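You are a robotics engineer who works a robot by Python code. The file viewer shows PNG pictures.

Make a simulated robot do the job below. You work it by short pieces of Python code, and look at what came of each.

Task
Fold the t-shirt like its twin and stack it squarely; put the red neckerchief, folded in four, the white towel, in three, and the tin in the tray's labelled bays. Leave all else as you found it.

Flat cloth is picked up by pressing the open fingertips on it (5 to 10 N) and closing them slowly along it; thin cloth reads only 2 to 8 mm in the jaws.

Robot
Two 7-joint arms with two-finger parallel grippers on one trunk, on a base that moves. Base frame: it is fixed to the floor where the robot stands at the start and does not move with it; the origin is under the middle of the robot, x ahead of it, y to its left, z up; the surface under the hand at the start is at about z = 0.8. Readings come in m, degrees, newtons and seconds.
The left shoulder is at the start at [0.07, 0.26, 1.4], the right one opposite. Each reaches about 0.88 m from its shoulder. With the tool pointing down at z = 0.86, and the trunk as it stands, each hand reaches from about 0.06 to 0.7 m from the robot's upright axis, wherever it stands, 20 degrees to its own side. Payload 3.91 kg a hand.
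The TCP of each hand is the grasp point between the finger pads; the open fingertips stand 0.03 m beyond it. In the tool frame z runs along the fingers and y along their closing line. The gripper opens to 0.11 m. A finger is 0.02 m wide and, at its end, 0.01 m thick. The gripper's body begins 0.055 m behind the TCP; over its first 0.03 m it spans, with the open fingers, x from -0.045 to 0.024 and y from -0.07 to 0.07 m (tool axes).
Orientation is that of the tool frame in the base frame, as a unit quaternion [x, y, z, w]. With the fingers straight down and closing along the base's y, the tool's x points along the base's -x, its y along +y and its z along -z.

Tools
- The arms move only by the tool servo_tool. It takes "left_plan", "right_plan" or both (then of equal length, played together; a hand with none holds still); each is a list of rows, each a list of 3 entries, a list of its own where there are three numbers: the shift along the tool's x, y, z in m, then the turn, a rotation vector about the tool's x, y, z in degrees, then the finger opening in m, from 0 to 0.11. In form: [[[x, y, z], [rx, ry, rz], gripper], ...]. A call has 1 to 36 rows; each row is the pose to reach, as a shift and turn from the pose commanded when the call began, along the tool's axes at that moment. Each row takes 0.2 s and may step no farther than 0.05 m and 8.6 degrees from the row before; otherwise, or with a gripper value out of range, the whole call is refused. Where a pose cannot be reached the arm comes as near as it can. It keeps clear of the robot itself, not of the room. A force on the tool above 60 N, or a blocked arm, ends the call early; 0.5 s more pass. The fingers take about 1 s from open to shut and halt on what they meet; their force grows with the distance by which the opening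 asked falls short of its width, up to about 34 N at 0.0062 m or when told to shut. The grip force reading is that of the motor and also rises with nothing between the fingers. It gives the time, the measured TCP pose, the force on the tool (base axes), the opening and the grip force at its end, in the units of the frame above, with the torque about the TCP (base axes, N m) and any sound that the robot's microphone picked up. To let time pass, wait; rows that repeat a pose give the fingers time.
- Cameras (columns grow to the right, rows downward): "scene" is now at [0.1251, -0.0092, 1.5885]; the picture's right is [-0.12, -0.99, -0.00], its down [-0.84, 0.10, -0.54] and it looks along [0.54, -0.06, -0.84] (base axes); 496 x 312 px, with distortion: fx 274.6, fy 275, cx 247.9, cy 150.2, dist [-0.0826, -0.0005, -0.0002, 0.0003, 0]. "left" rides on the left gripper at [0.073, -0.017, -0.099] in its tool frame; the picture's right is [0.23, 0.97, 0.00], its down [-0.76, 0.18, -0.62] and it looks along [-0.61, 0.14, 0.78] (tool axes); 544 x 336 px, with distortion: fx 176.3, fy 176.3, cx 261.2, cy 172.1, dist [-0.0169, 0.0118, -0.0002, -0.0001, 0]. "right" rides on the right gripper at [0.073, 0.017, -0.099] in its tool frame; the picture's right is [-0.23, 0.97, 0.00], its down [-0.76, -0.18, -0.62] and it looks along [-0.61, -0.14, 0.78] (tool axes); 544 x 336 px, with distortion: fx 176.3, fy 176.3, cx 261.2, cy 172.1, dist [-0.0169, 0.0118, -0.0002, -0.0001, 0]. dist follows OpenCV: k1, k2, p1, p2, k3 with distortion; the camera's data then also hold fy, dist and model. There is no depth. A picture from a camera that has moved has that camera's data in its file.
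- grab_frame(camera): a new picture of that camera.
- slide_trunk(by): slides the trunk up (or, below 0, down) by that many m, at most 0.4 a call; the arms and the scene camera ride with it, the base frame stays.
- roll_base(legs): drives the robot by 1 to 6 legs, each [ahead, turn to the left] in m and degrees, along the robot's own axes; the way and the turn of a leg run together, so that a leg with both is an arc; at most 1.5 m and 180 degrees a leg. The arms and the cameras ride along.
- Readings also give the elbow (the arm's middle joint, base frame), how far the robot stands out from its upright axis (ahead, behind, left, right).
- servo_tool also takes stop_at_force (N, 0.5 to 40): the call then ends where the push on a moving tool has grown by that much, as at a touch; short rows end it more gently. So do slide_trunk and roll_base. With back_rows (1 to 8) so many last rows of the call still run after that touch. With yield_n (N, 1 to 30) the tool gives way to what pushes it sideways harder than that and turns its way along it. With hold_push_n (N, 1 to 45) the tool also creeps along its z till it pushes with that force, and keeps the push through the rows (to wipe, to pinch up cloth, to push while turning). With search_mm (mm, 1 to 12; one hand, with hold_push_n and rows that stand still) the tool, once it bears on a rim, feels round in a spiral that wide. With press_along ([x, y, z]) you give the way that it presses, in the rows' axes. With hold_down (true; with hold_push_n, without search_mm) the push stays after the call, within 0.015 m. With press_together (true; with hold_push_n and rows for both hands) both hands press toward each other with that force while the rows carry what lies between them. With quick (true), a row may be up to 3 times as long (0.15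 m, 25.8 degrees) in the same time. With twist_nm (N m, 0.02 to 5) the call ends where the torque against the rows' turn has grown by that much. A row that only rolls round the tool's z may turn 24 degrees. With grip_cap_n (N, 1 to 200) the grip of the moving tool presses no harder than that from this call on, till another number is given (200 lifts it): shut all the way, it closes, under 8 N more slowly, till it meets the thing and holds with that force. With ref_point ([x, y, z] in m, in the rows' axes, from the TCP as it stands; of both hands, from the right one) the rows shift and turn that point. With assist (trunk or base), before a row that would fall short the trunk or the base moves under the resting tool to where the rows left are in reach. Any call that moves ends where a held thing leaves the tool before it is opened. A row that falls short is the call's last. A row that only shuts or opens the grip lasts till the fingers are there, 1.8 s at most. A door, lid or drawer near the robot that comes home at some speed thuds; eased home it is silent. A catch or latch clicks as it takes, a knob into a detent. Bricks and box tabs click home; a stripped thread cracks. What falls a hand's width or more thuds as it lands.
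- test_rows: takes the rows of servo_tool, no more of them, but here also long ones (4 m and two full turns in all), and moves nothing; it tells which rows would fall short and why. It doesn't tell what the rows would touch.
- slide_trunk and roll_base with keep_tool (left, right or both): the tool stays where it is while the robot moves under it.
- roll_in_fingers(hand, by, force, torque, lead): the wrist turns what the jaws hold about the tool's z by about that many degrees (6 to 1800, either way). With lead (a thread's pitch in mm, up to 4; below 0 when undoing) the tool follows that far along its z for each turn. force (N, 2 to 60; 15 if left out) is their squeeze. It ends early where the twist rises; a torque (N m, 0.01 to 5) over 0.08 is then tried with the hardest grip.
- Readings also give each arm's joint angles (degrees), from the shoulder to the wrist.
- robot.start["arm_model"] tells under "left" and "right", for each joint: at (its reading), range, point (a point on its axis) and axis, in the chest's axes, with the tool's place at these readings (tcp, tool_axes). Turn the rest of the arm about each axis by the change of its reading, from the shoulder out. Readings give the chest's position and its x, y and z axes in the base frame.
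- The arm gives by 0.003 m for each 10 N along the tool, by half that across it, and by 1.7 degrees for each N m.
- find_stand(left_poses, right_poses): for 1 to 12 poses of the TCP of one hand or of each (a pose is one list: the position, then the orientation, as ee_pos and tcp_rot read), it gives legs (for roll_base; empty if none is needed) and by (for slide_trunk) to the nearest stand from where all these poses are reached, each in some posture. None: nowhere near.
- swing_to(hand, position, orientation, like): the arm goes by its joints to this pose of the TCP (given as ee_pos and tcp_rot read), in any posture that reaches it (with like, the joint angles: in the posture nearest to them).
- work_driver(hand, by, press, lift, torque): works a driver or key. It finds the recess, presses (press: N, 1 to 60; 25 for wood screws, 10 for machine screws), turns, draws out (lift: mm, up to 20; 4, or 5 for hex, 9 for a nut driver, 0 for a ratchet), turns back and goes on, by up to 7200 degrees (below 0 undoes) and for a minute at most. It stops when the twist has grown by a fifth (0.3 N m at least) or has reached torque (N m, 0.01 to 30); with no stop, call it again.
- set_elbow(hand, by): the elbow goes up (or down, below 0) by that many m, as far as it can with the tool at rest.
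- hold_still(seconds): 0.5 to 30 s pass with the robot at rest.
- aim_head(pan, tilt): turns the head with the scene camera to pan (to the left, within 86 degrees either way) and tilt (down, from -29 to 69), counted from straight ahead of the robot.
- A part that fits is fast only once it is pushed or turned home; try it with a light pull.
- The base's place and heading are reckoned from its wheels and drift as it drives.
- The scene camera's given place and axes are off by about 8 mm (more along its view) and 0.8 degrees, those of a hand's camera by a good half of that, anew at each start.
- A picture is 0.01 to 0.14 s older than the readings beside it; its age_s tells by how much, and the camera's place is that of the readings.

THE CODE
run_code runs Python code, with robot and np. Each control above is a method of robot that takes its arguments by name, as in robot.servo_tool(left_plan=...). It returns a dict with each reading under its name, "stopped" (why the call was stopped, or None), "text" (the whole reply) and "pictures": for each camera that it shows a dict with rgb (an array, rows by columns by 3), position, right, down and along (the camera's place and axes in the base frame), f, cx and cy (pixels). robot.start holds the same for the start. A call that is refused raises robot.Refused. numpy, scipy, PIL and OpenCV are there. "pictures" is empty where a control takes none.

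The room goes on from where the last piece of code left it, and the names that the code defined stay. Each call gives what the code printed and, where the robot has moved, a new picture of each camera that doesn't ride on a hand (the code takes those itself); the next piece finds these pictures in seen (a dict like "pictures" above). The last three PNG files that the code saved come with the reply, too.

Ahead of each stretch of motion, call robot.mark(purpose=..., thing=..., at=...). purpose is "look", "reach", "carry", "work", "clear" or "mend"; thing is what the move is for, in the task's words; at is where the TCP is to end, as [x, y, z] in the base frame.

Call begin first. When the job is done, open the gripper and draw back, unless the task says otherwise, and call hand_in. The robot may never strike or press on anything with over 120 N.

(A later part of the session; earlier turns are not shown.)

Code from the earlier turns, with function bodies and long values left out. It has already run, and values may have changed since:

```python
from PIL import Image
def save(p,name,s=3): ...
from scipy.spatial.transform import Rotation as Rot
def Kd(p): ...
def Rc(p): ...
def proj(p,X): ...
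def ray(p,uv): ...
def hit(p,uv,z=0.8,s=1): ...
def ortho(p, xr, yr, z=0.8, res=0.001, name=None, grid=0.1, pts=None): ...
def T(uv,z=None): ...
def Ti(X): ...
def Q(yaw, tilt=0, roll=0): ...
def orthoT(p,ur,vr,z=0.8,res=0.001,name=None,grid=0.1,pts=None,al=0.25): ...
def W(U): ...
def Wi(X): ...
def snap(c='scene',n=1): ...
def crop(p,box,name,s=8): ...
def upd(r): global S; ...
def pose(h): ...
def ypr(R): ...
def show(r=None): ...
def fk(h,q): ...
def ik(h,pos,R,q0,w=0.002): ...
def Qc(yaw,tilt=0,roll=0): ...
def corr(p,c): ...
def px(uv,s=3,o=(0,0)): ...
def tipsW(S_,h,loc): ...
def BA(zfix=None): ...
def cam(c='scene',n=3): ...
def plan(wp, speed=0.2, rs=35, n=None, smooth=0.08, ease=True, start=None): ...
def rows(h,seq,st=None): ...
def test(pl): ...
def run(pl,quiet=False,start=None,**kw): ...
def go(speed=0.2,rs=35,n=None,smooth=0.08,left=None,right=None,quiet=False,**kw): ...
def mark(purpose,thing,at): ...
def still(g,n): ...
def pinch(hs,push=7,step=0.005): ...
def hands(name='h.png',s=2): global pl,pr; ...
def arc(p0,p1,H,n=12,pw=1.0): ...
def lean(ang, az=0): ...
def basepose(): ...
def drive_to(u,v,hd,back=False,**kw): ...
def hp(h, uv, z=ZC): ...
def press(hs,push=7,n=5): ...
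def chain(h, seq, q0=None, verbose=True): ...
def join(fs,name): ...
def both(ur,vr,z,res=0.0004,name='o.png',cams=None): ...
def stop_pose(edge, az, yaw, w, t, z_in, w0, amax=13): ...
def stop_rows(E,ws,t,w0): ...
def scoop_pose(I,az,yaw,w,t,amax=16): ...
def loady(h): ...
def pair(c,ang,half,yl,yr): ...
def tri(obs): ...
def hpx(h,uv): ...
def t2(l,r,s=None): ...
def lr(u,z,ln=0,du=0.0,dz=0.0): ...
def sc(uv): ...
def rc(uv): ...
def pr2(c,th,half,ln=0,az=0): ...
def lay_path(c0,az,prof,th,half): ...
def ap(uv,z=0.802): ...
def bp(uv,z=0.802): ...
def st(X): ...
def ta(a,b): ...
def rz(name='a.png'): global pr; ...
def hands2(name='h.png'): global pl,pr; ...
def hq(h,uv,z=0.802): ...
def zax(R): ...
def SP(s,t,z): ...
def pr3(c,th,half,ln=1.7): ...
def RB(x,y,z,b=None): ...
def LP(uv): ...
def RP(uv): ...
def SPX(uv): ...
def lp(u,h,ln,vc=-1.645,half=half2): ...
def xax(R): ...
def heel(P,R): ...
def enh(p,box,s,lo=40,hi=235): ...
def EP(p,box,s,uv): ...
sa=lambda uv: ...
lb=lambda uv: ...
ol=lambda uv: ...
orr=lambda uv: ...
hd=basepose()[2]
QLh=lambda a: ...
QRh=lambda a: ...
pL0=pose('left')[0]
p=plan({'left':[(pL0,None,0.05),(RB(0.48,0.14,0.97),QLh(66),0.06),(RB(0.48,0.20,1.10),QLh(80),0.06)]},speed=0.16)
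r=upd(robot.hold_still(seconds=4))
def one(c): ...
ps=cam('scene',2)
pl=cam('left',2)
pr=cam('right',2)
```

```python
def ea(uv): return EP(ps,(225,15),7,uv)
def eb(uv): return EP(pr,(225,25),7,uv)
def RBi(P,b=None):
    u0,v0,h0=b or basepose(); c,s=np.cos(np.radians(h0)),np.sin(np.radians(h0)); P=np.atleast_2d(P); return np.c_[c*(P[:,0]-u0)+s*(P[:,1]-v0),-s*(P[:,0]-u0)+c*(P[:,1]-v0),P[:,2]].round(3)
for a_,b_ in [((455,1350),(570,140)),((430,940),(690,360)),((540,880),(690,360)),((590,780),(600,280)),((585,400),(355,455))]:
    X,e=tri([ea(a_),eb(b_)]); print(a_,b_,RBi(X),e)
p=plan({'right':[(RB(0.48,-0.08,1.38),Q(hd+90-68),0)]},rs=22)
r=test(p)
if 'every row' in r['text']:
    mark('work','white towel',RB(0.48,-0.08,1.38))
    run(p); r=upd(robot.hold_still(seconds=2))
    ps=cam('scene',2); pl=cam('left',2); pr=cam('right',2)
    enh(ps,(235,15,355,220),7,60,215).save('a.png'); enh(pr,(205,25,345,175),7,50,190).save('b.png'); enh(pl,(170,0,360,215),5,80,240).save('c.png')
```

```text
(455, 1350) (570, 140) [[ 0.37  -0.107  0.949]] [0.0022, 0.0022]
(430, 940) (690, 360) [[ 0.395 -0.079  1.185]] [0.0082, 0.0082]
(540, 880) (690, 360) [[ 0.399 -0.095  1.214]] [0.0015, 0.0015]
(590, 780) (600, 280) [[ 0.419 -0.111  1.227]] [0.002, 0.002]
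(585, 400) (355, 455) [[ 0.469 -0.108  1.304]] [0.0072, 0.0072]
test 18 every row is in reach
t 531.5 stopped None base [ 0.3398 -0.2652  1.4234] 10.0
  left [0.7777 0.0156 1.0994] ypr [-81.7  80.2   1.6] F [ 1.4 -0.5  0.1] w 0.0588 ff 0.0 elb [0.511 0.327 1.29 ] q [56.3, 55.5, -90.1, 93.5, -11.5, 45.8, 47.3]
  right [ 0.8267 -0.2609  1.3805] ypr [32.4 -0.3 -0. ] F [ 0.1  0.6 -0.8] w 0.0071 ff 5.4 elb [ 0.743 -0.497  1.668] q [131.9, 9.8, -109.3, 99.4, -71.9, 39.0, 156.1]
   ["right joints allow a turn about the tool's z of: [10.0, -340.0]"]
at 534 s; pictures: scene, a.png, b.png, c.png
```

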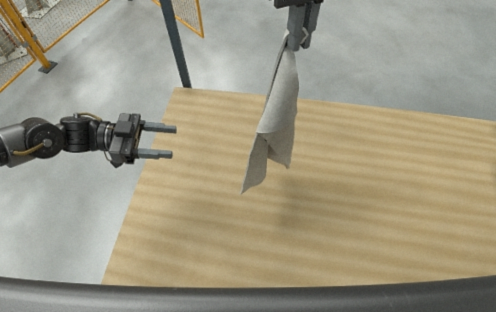

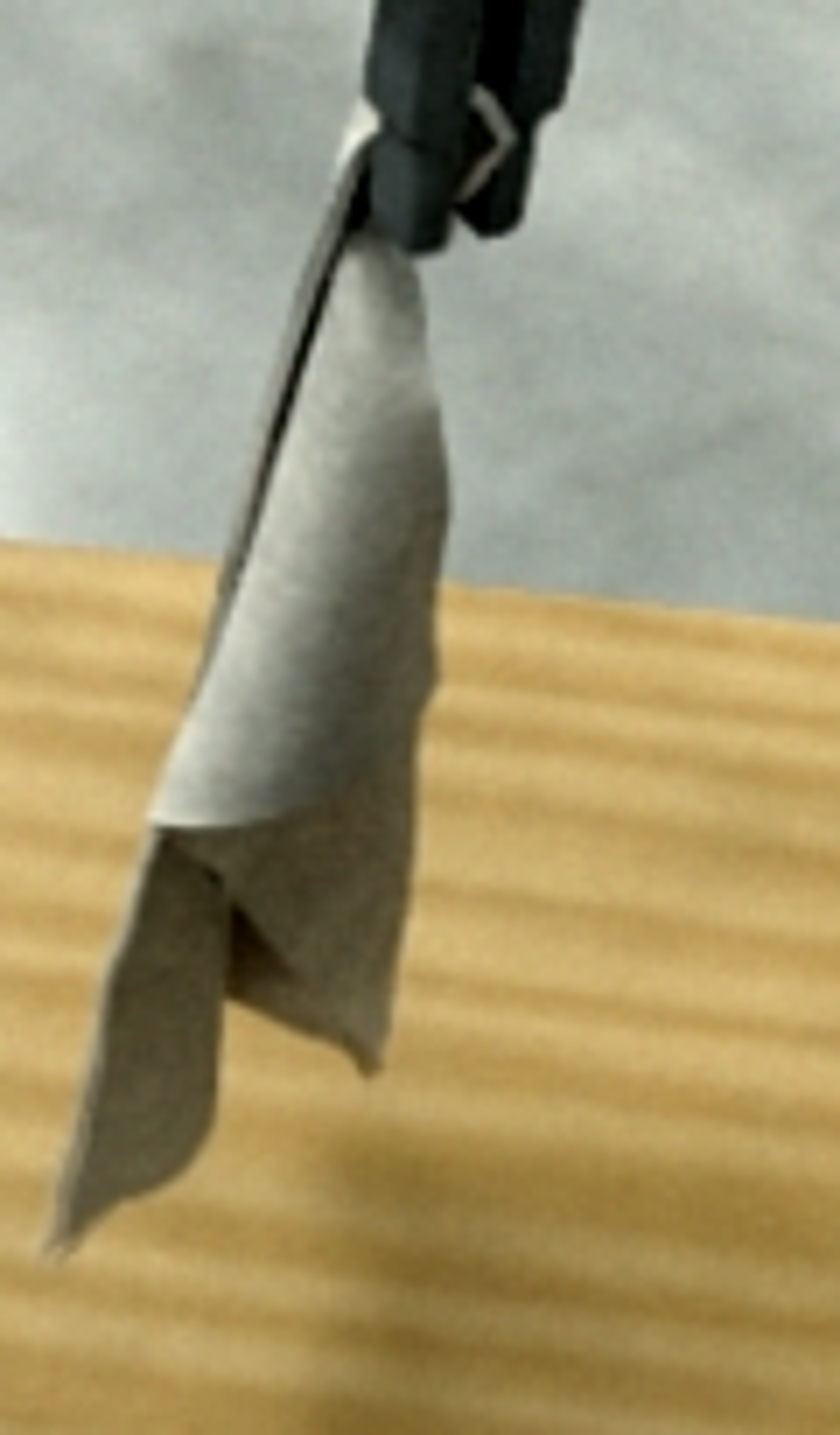

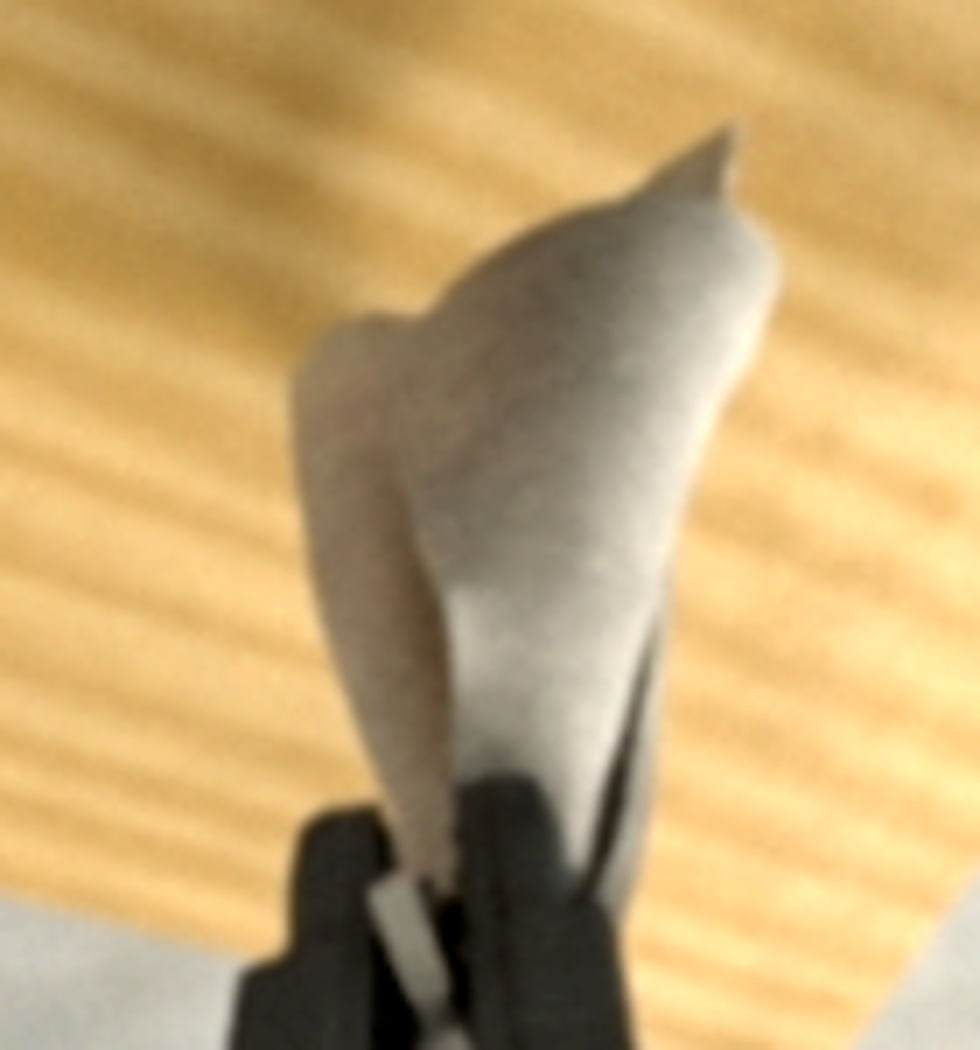

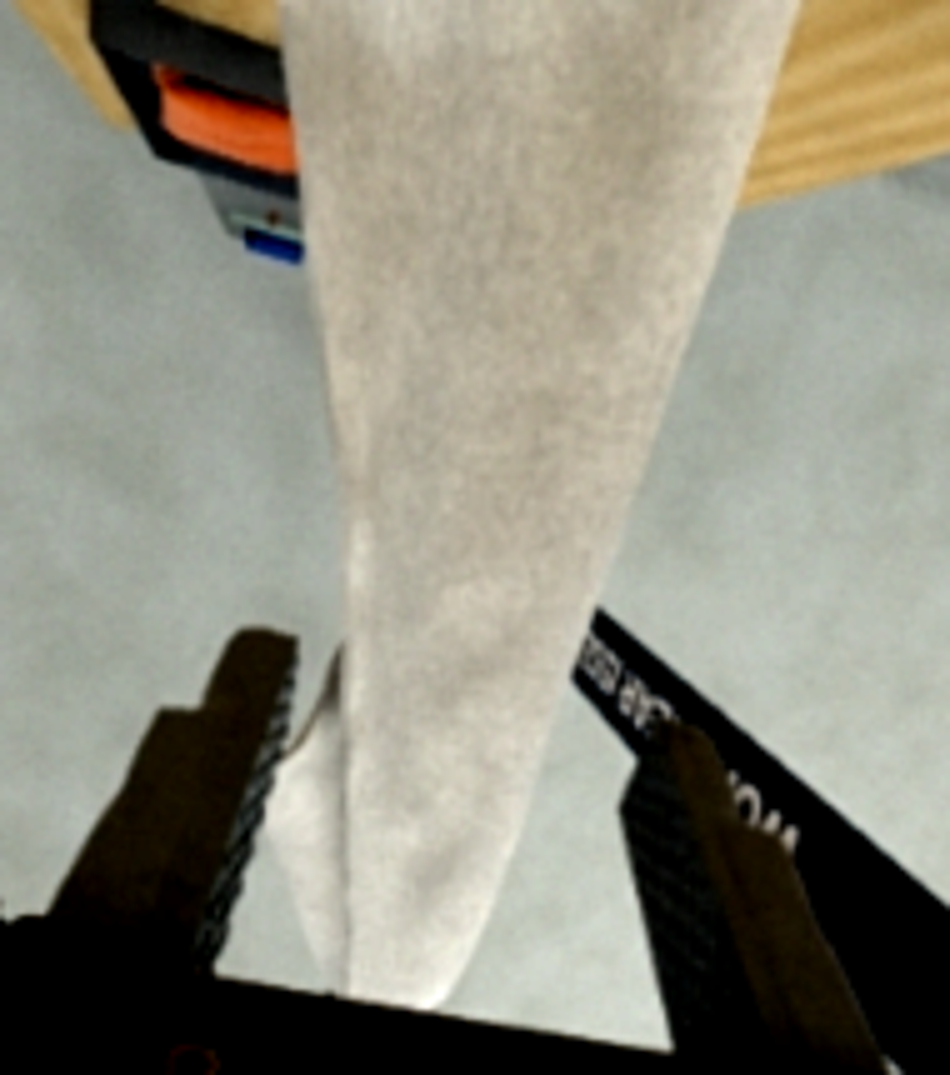

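```python
Tc=pose('right')[0]
def rotcam(p,ang):
    Rz=Rot.from_euler('z',ang,degrees=True); c=W(Tc); q=dict(p)
    q['position']=Rz.apply(np.array(p['position'])-c)+c
    for k in ('right','down','along'): q[k]=Rz.apply(p[k])
    return q
psO=rotcam(ps,-67.5)
eo=lambda uv:EP(psO,(225,15),7,uv); en=lambda uv:EP(ps,(235,15),7,uv); er=lambda uv:EP(pr,(205,25),7,uv); el=lambda uv:EP(pl,(170,0),5,uv)
tipR=RBi(Tc)[0]+[0,0,-0.02]
def rep(name,obs):
    X,e=tri(obs); q=RBi(X)[0]; print(name,q,'dist %.3f'%np.linalg.norm(q-tipR),e)
rep('tip',[eo((455,1350)),en((55,1255))]); rep('tip',[en((55,1255)),er((738,122))])
rep('kink',[eo((405,1080)),en((105,1000))])
for o in [(150,1150),(320,1175),(380,1250)]:
    for n_ in [(375,1080),(228,995),(210,1130)]: rep(str(o)+str(n_),[eo(o),en(n_)])
rep('flap',[eo((430,940)),en((155,825))]); rep('flap',[en((155,825)),er((778,270))]); rep('flap',[en((155,825)),el((275,770))]);rep('flap',[en((155,825)),el((342,645))])
rep('flap2',[eo((595,770)),en((300,820))]); rep('flap3',[eo((585,400)),en((450,520))])
rep('r tip',[en((375,1080)),er((330,325))])
```

```text
tip [0.413 0.013 0.947] dist 0.429 [0.0036, 0.0036]
tip [0.405 0.017 0.961] dist 0.417 [0.0014, 0.0014]
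kink [ 0.452 -0.009  1.078] dist 0.292 [0.009, 0.009]
(150, 1150)(375, 1080) [ 0.606 -0.142  0.703] dist 0.672 [0.0104, 0.0104]
(150, 1150)(228, 995) [ 0.566 -0.059  0.872] dist 0.496 [0.0019, 0.0019]
(150, 1150)(210, 1130) [ 0.558 -0.069  0.804] dist 0.562 [0.0256, 0.0256]
(320, 1175)(375, 1080) [ 0.51  -0.103  0.861] dist 0.500 [0.0265, 0.0265]
(320, 1175)(228, 995) [ 0.493 -0.039  0.975] dist 0.387 [0.0167, 0.0167]
(320, 1175)(210, 1130) [ 0.485 -0.05   0.91 ] dist 0.451 [0.0055, 0.0055]
(380, 1250)(375, 1080) [ 0.478 -0.08   0.902] dist 0.458 [0.0443, 0.0443]
(380, 1250)(228, 995) [ 0.469 -0.024  0.999] dist 0.365 [0.0323, 0.0323]
(380, 1250)(210, 1130) [ 0.463 -0.037  0.927] dist 0.435 [0.0124, 0.0124]
flap [ 0.459 -0.02   1.155] dist 0.215 [0.001, 0.001]
flap [ 0.428 -0.018  1.196] dist 0.183 [0.0011, 0.0011]
flap [ 0.431 -0.017  1.193] dist 0.185 [0.0005, 0.0005]
flap [ 0.456 -0.02   1.144] dist 0.225 [0.0083, 0.0083]
flap2 [ 0.429 -0.058  1.201] dist 0.168 [0.0025, 0.0025]
flap3 [ 0.455 -0.09   1.29 ] dist 0.075 [0.0065, 0.0065]
r tip [ 0.492 -0.112  0.931] dist 0.430 [0.0012, 0.0012]
at 534 s; pictures: none, as the robot has not moved
```

```python
p=plan({'left':[(RB(0.43,0.17,0.97),QLh(45),0.06)]},speed=0.16)
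r=test(p)
if 'every row' in r['text']:
    mark('reach','white towel',RB(0.41,0.02,0.97))
    run(p)
    ps=cam('scene',2); pl=cam('left',3)
    Image.fromarray(pl['rgb'][::-1,::-1]).resize((544*3,336*3),Image.LANCZOS).save('c.png'); enh(ps,(215,15,355,220),6,60,215).save('a.png')
```

```text
test 8 every row is in reach
t 536.4 stopped None base [ 0.3398 -0.2653  1.4233] 10.0
  left [ 0.7337 -0.0232  0.9697] ypr [-80.   45.1  -0. ] F [ 0.6 -0.1  0.5] w 0.0588 ff 0.1 elb [0.554 0.3   1.284] q [61.0, 48.0, -102.3, 101.5, -26.8, 7.0, 43.4]
  right [ 0.8266 -0.2609  1.3805] ypr [32.5 -0.3 -0. ] F [ 0.3  0.7 -0.8] w 0.0071 ff 5.7 elb [ 0.742 -0.496  1.668] q [131.9, 9.8, -109.3, 99.4, -71.9, 39.0, 156.0]
   ["left joints allow a turn about the tool's z of: [230.0, -130.0]"]
at 536 s; pictures: scene, c.png, a.png
```

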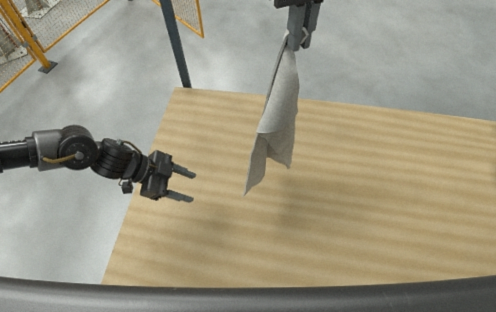

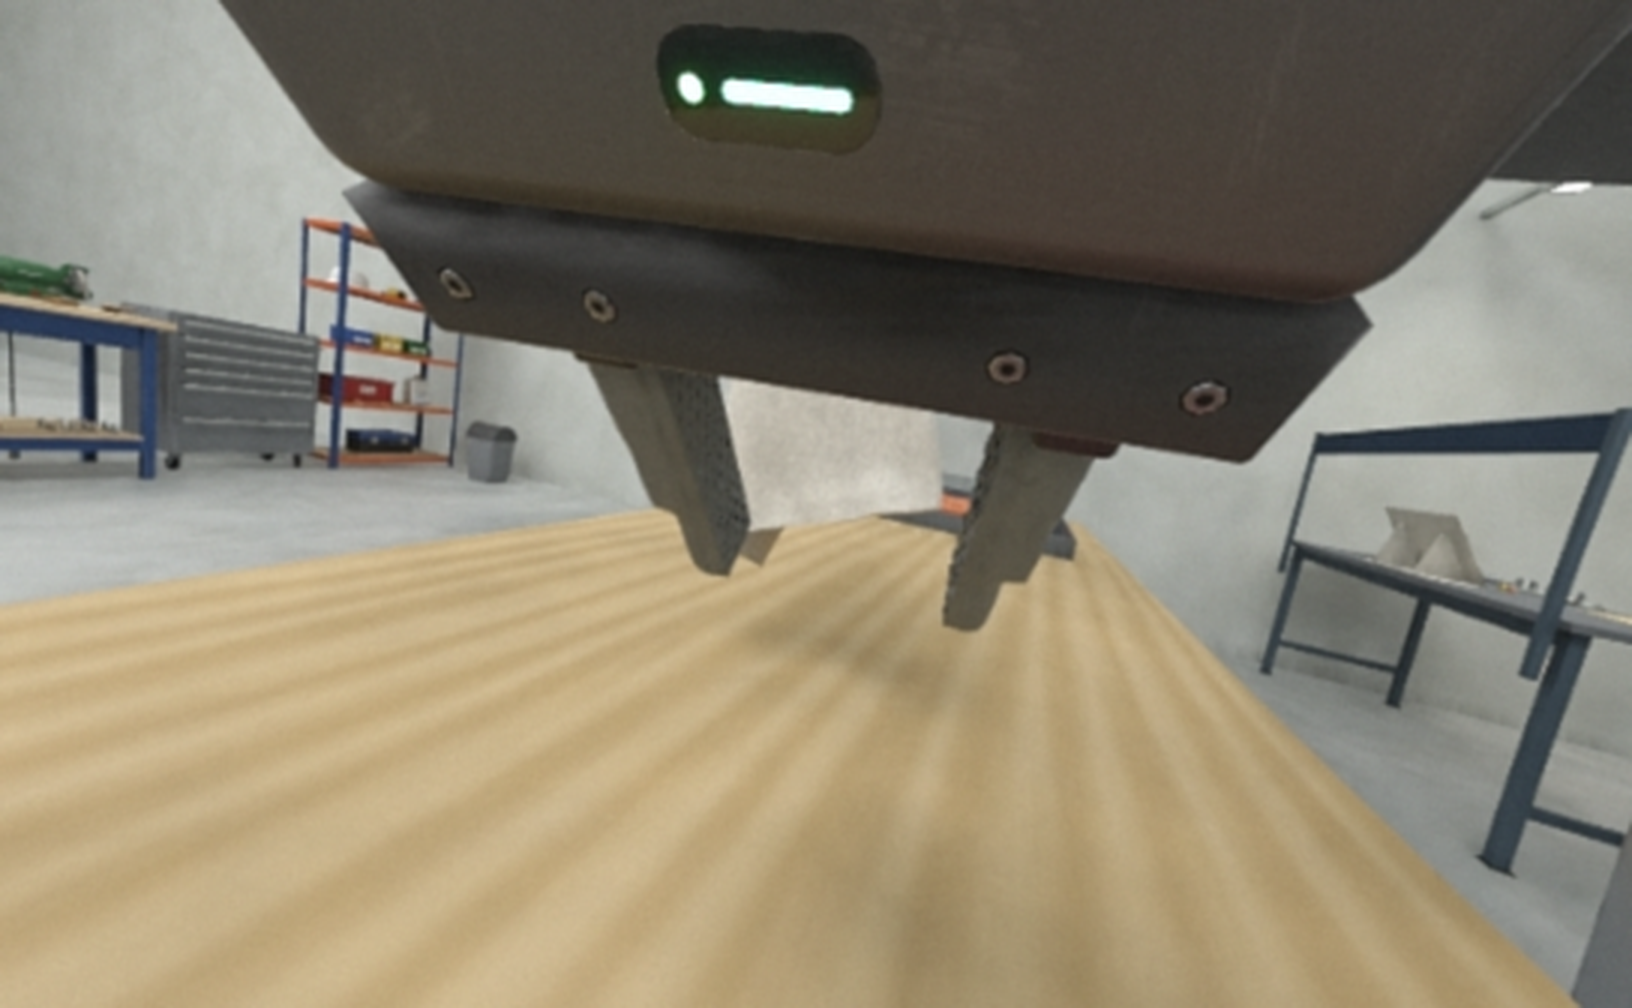

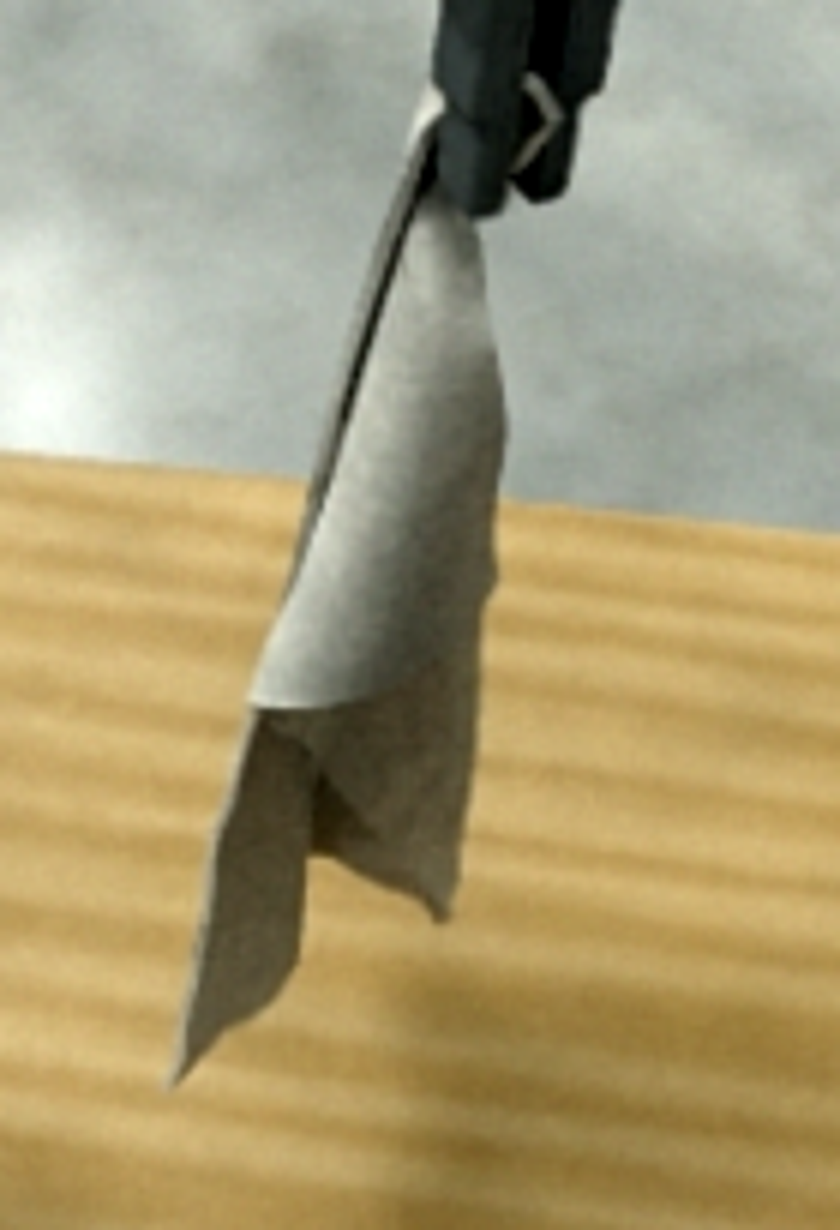

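```python
lf=lambda uv:(pl,np.array([543,335])-((np.array(uv,float)+0.5)/3-0.5)); e6=lambda uv:EP(ps,(215,15),6,uv)
rep('M',[e6((170,1088)),lf((941,505))]); rep('T1',[e6((443,922)),lf((761,566))])
X1,_=tri([e6((170,1088)),lf((941,505))]); X2,_=tri([e6((443,922)),lf((761,566))])
dM=RBi(X1)[0]-RBi(X2)[0]; azm=np.degrees(np.arctan2(dM[1],dM[0])); turn=270-azm; print(azm,turn, (RBi(X1)+RBi(X2))/2)
y0=22.4; y1=y0+turn
QR_=lambda y,l=0:lean(l,hd)*Q(hd+y)
WR=[(RB(0.45,-0.07,1.39),QR_(y0+turn*0.5),0),(RB(0.41,-0.04,1.38),QR_(y1),0)]
WL=[(RB(0.42,0.24,1.0),QLh(20),0.05),(RB(0.42,0.24,1.0),QLh(0),0.05)]
p=plan({'left':WL,'right':WR},rs=28)
WR2=[(RB(0.42,-0.04,1.31),QR_(y1,3),0),(RB(0.50,-0.045,1.215),QR_(y1,12),0),(RB(0.62,-0.07,1.09),QR_(y1,26),0),(RB(0.74,-0.10,0.97),QR_(y1,40),0)]
p2=plan({'right':WR2},speed=0.14,start={'right':WR[-1][:2]})
r=test({'right':p['right']+p2['right']}); r2=test(p)
```

```text
M [0.401 0.014 0.955] dist 0.423 [0.0005, 0.0005]
T1 [ 0.531 -0.126  0.86 ] dist 0.505 [0.001, 0.001]
132.87890360333856 137.12109639666144 [[ 0.466  -0.056   0.9075]]
test 49 every row is in reach
test 27 every row is in reach
at 536 s; pictures: scene
```

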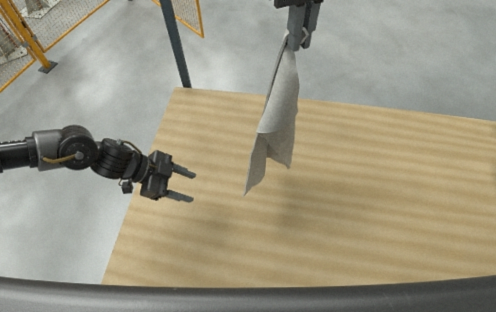

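```python
mark('work','white towel',WR2[-1][0])
run(p,quiet=True)
WR2=[(RB(0.425,-0.04,1.325),QR_(y1,3),0),(RB(0.51,-0.045,1.225),QR_(y1,12),0),(RB(0.63,-0.07,1.095),QR_(y1,26),0),(RB(0.745,-0.10,0.965),QR_(y1,40),0)]
p2=plan({'right':WR2},speed=0.14)
r=test(p2)
if 'every row' in r['text']:
    run(p2); ps=cam('scene',3); save(ps,'s.png',3); hands2()
```

```text
test 22 every row is in reach
t 548.6 stopped None base [ 0.3397 -0.2652  1.424 ] 10.0
  left [0.7117 0.0442 1.0004] ypr [-80.   -0.1   0.2] F [0.1 0.2 0.3] w 0.0498 ff 0.0 elb [0.646 0.248 1.358] q [80.4, 35.2, -111.9, 113.7, -67.6, -18.2, 76.6]
  right [ 1.0917 -0.2344  0.9659] ypr [164.5 -37.2 -16.3] F [-0.   0.3 -0.6] w 0.0042 ff 33.9 elb [ 0.801 -0.416  1.305] q [74.4, -1.2, -125.1, 42.2, -29.6, -18.7, -18.9]
   ["right joints allow a turn about the tool's z of: [300.0, -170.0]"]
at 549 s; pictures: scene, s.png, h.png
```

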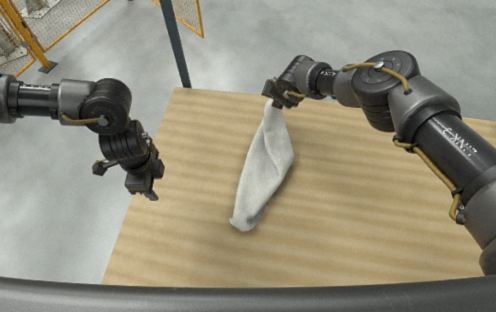

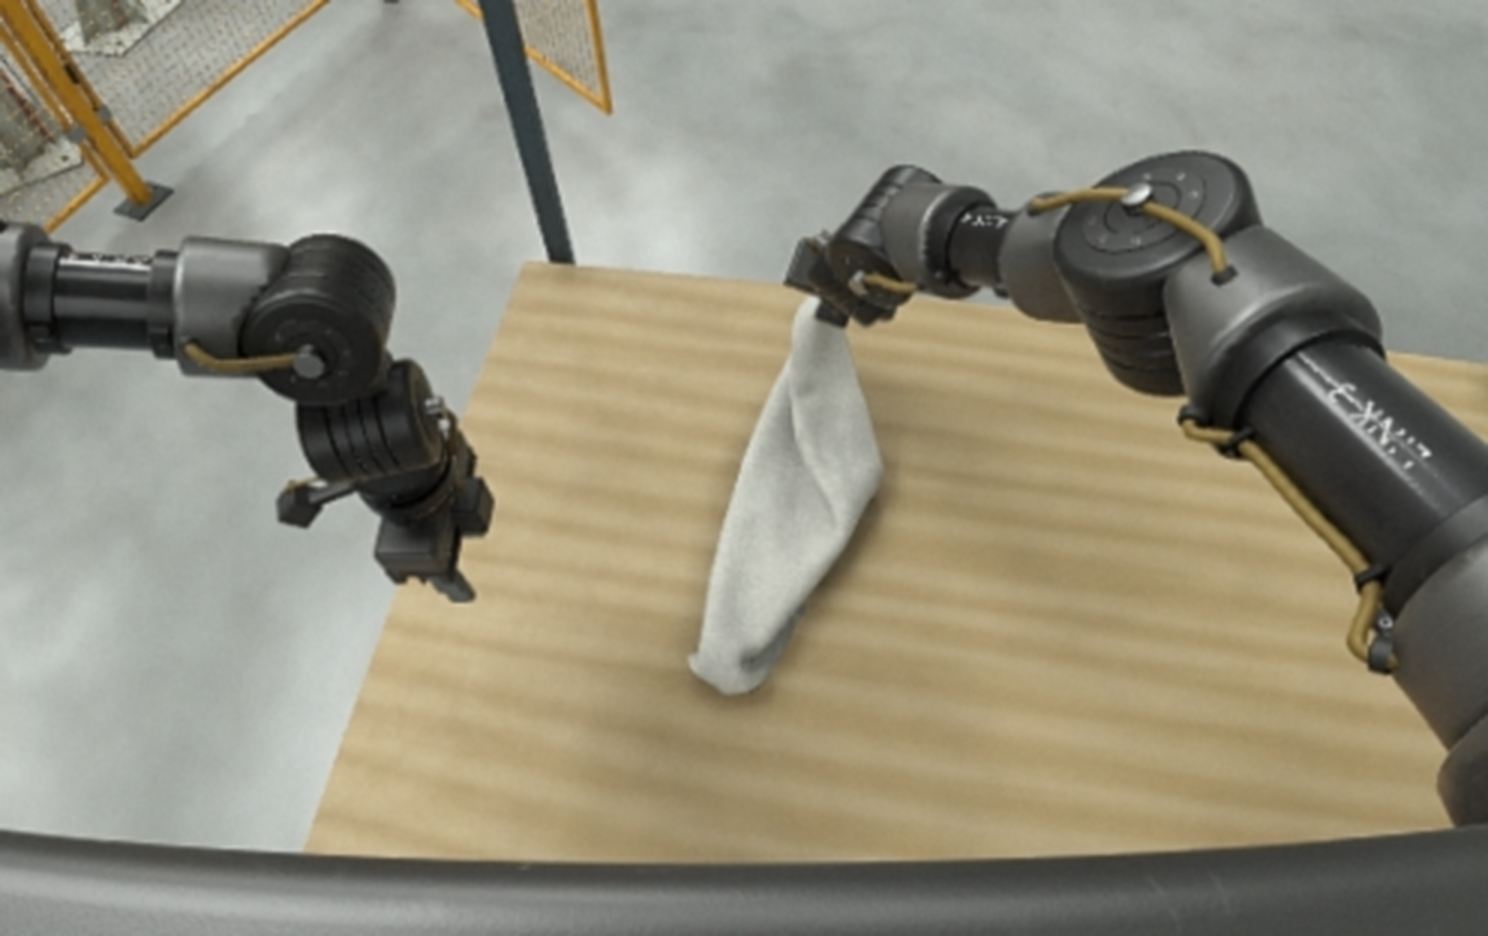

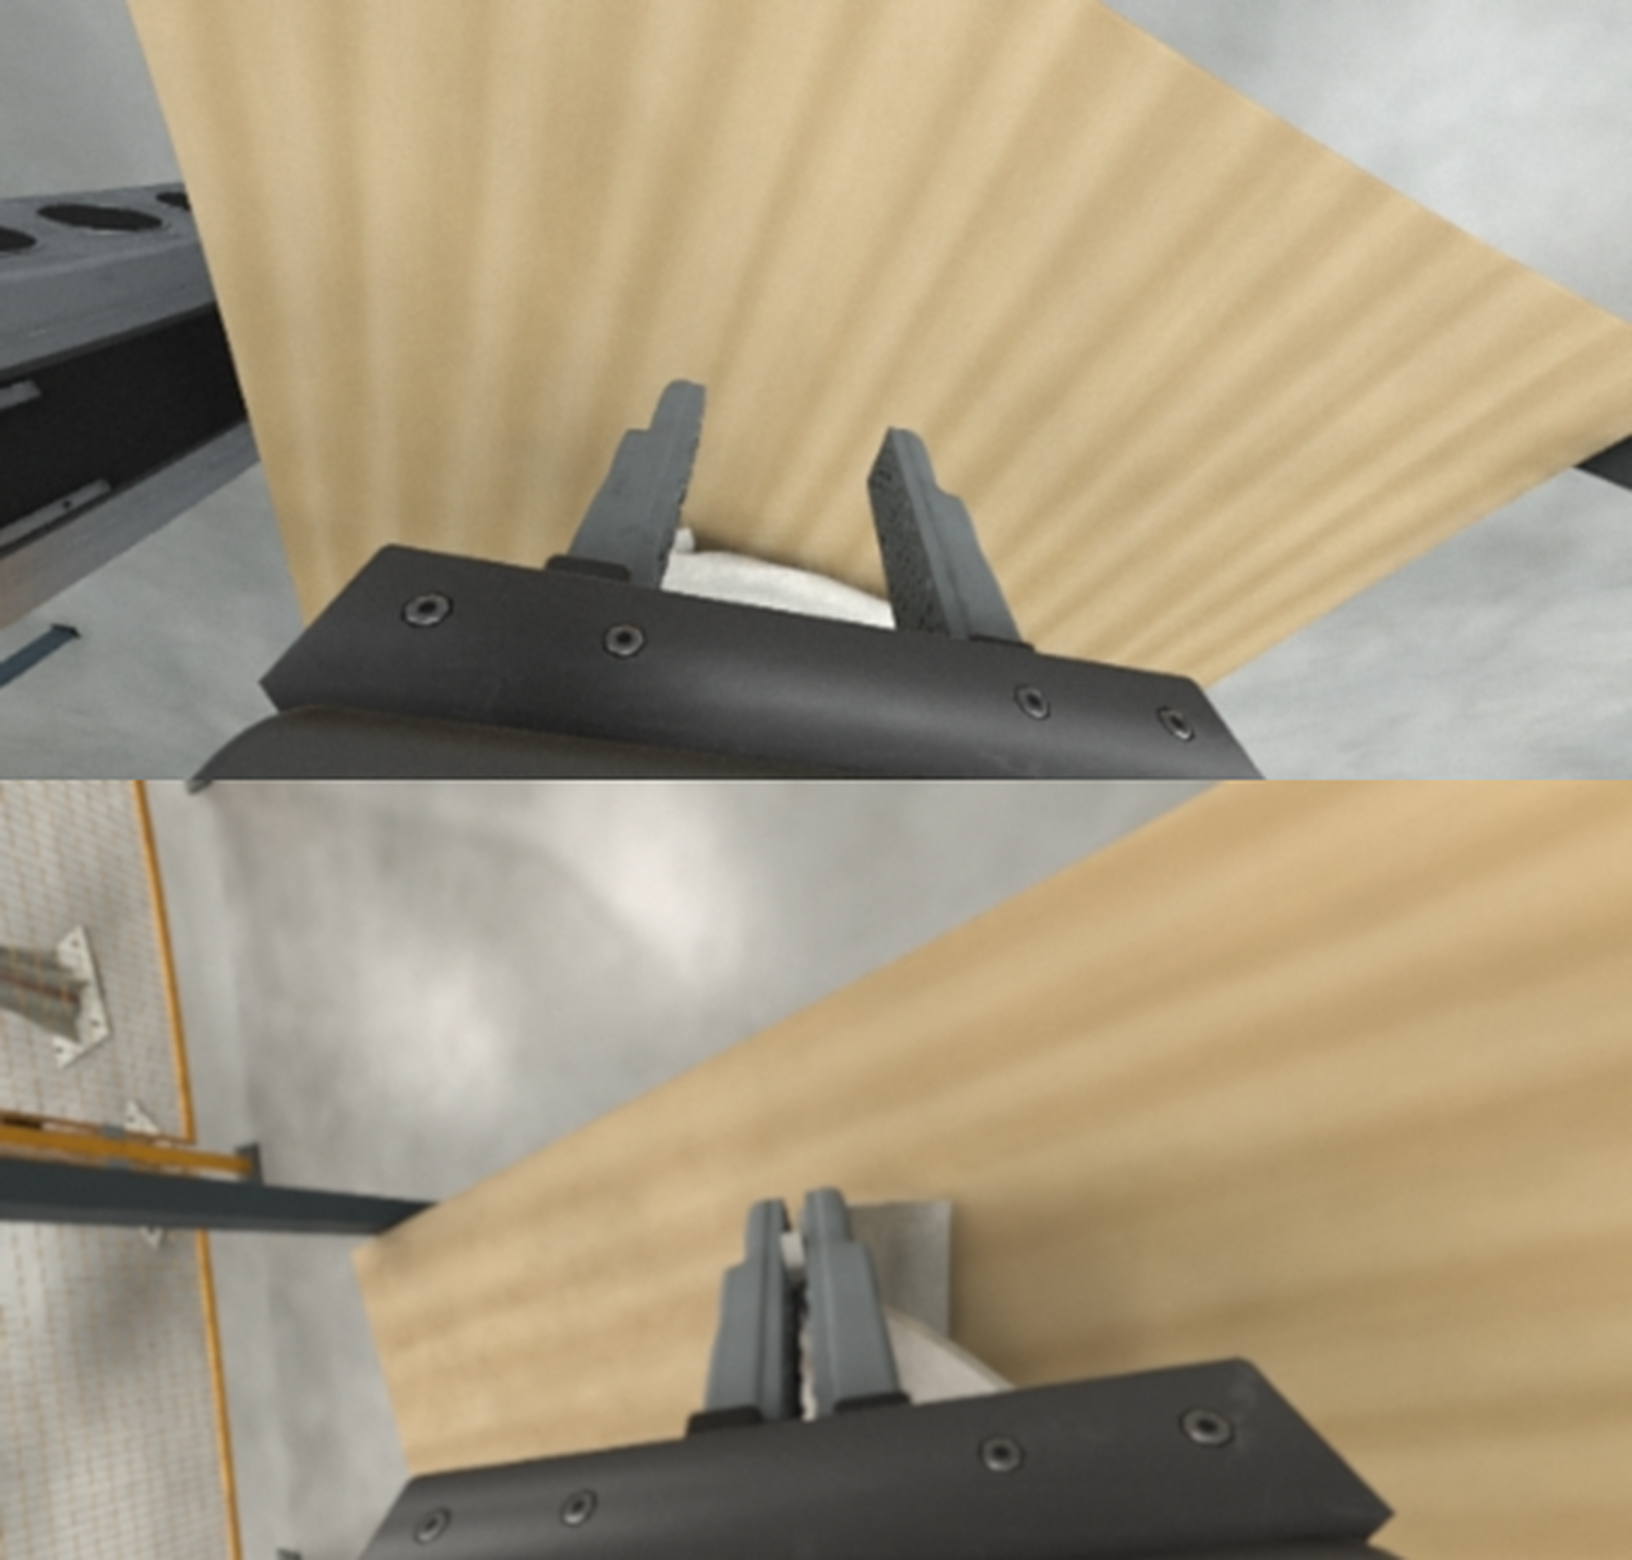

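```python
pr=cam('right',6); ps=cam('scene',8); pl=cam('left',4)
for z in (0.803,0.85): print(z,RBi(hq('right',[(950,1201),(850,1207),(948,1340)],z)))
print(RBi(pose('right')[0]))
enh(ps,(215,85,315,240),9,60,225).save('a.png'); enh(pr,(235,120,355,215),10,40,200).save('b.png')
```

```text
0.803 [[ 0.774 -0.137  0.803]
 [ 0.796 -0.091  0.803]
 [ 0.711 -0.106  0.803]]
0.85 [[ 0.768 -0.138  0.85 ]
 [ 0.786 -0.099  0.85 ]
 [ 0.715 -0.112  0.85 ]]
[[ 0.746 -0.1    0.966]]
at 549 s; pictures: a.png, b.png
```

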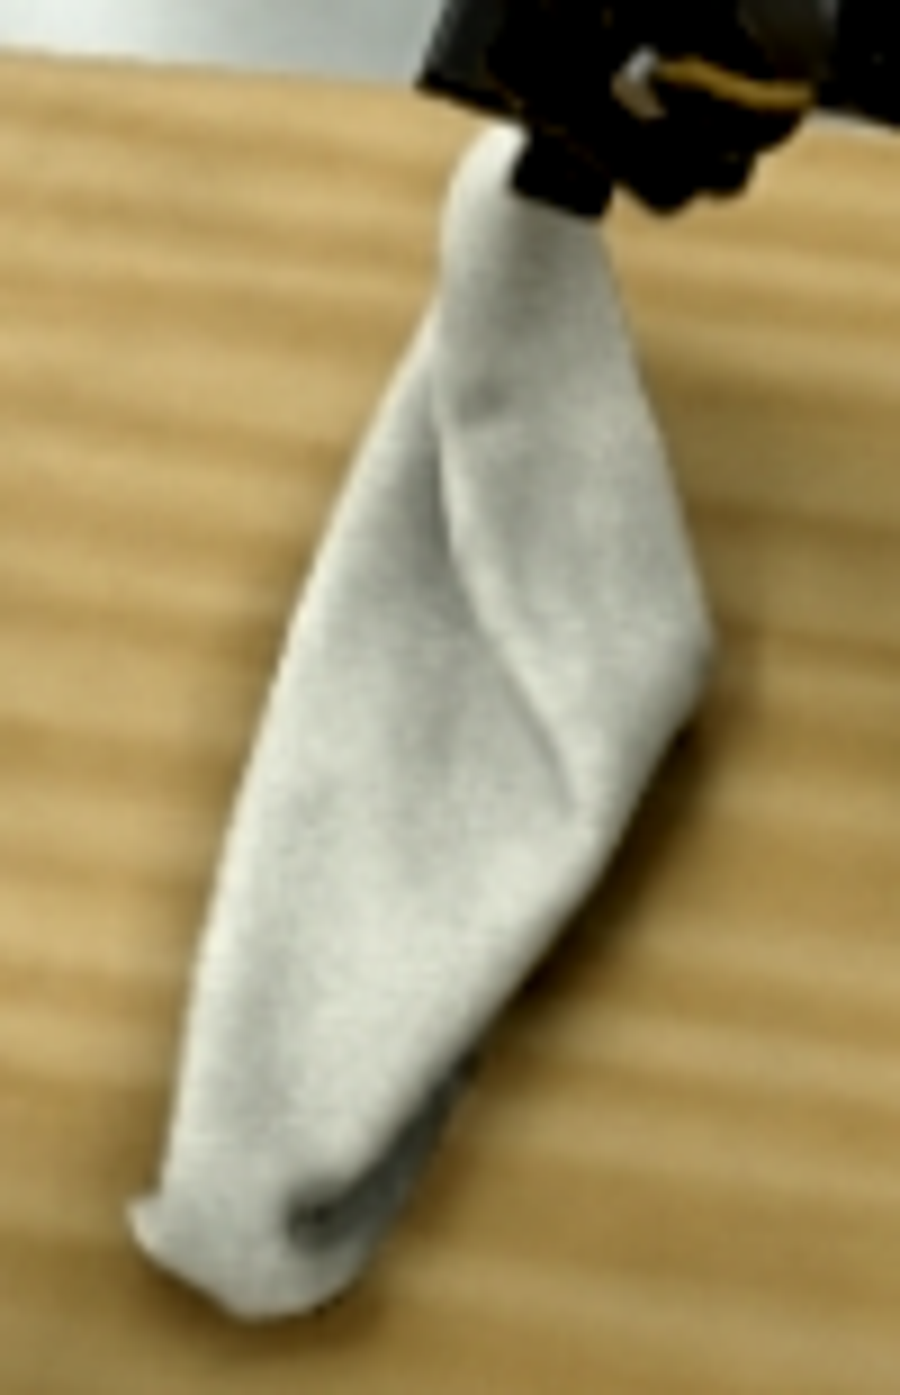

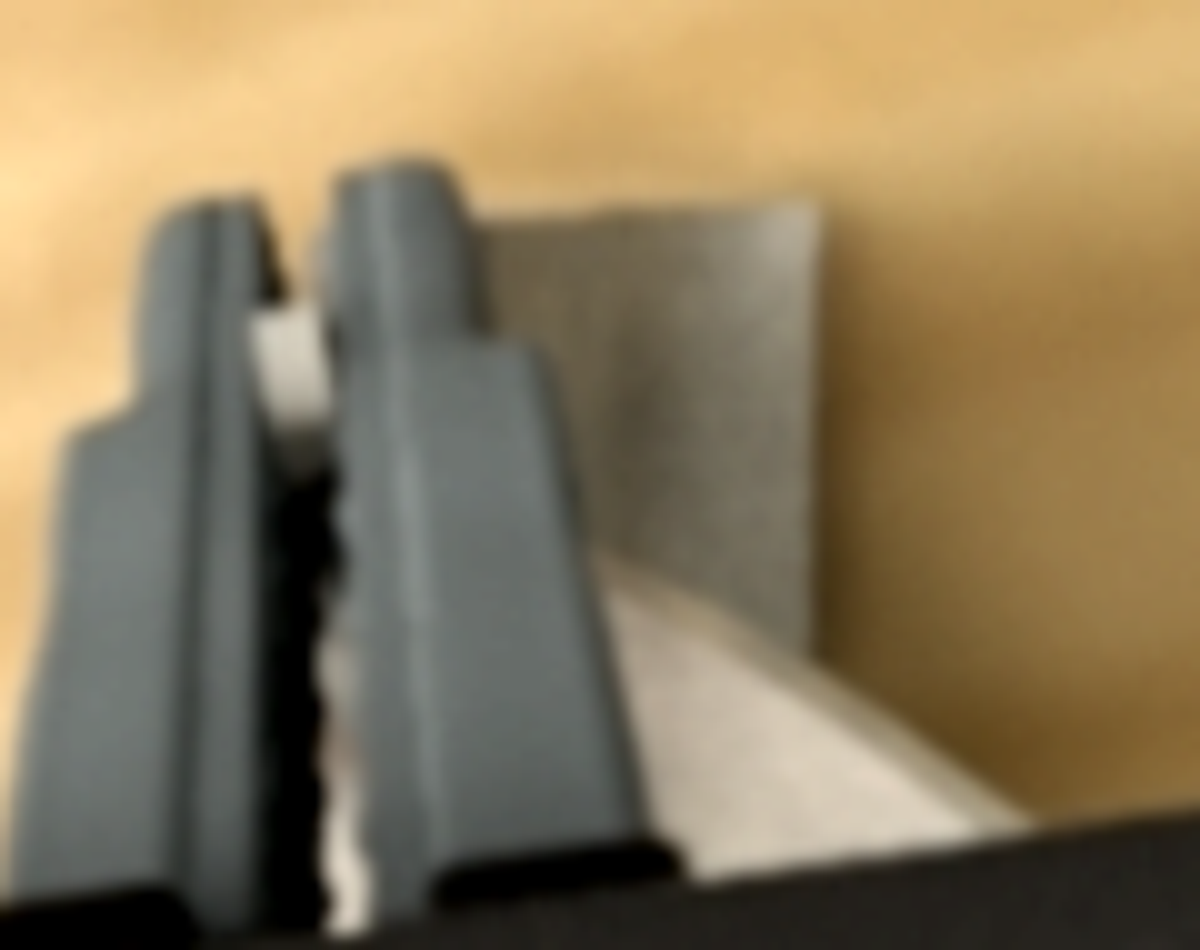

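```python
pr0=pr
p=plan({'right':[(RB(0.70,-0.15,1.02),QR_(y1,40),0)]},speed=0.08)
r=test(p)
if 'every row' in r['text']:
    mark('mend','white towel',RB(0.70,-0.15,1.02))
    run(p); pr=cam('right',5); ps=cam('scene',5); pl=cam('left',3)
    enh(ps,(215,70,345,240),8,60,225).save('a.png'); enh(pr,(130,0,420,215),5,40,200).save('b.png')
```

```text
test 8 every row is in reach
t 550.6 stopped None base [ 0.3398 -0.2653  1.424 ] 10.0
  left [0.7116 0.0441 1.0004] ypr [-80.   -0.1   0.2] F [-0.   0.2  0.3] w 0.0498 ff 0.1 elb [0.646 0.248 1.358] q [80.4, 35.2, -111.9, 113.7, -67.6, -18.2, 76.6]
  right [ 1.0544 -0.2907  1.0196] ypr [164.  -37.1 -16.2] F [ 0.1  0.3 -0.7] w 0.0042 ff 34.2 elb [ 0.828 -0.507  1.367] q [83.9, 13.1, -122.8, 73.3, -35.6, -31.7, -11.7]
   ["right joints allow a turn about the tool's z of: [350.0, -180.0]"]
at 551 s; pictures: scene, a.png, b.png
```

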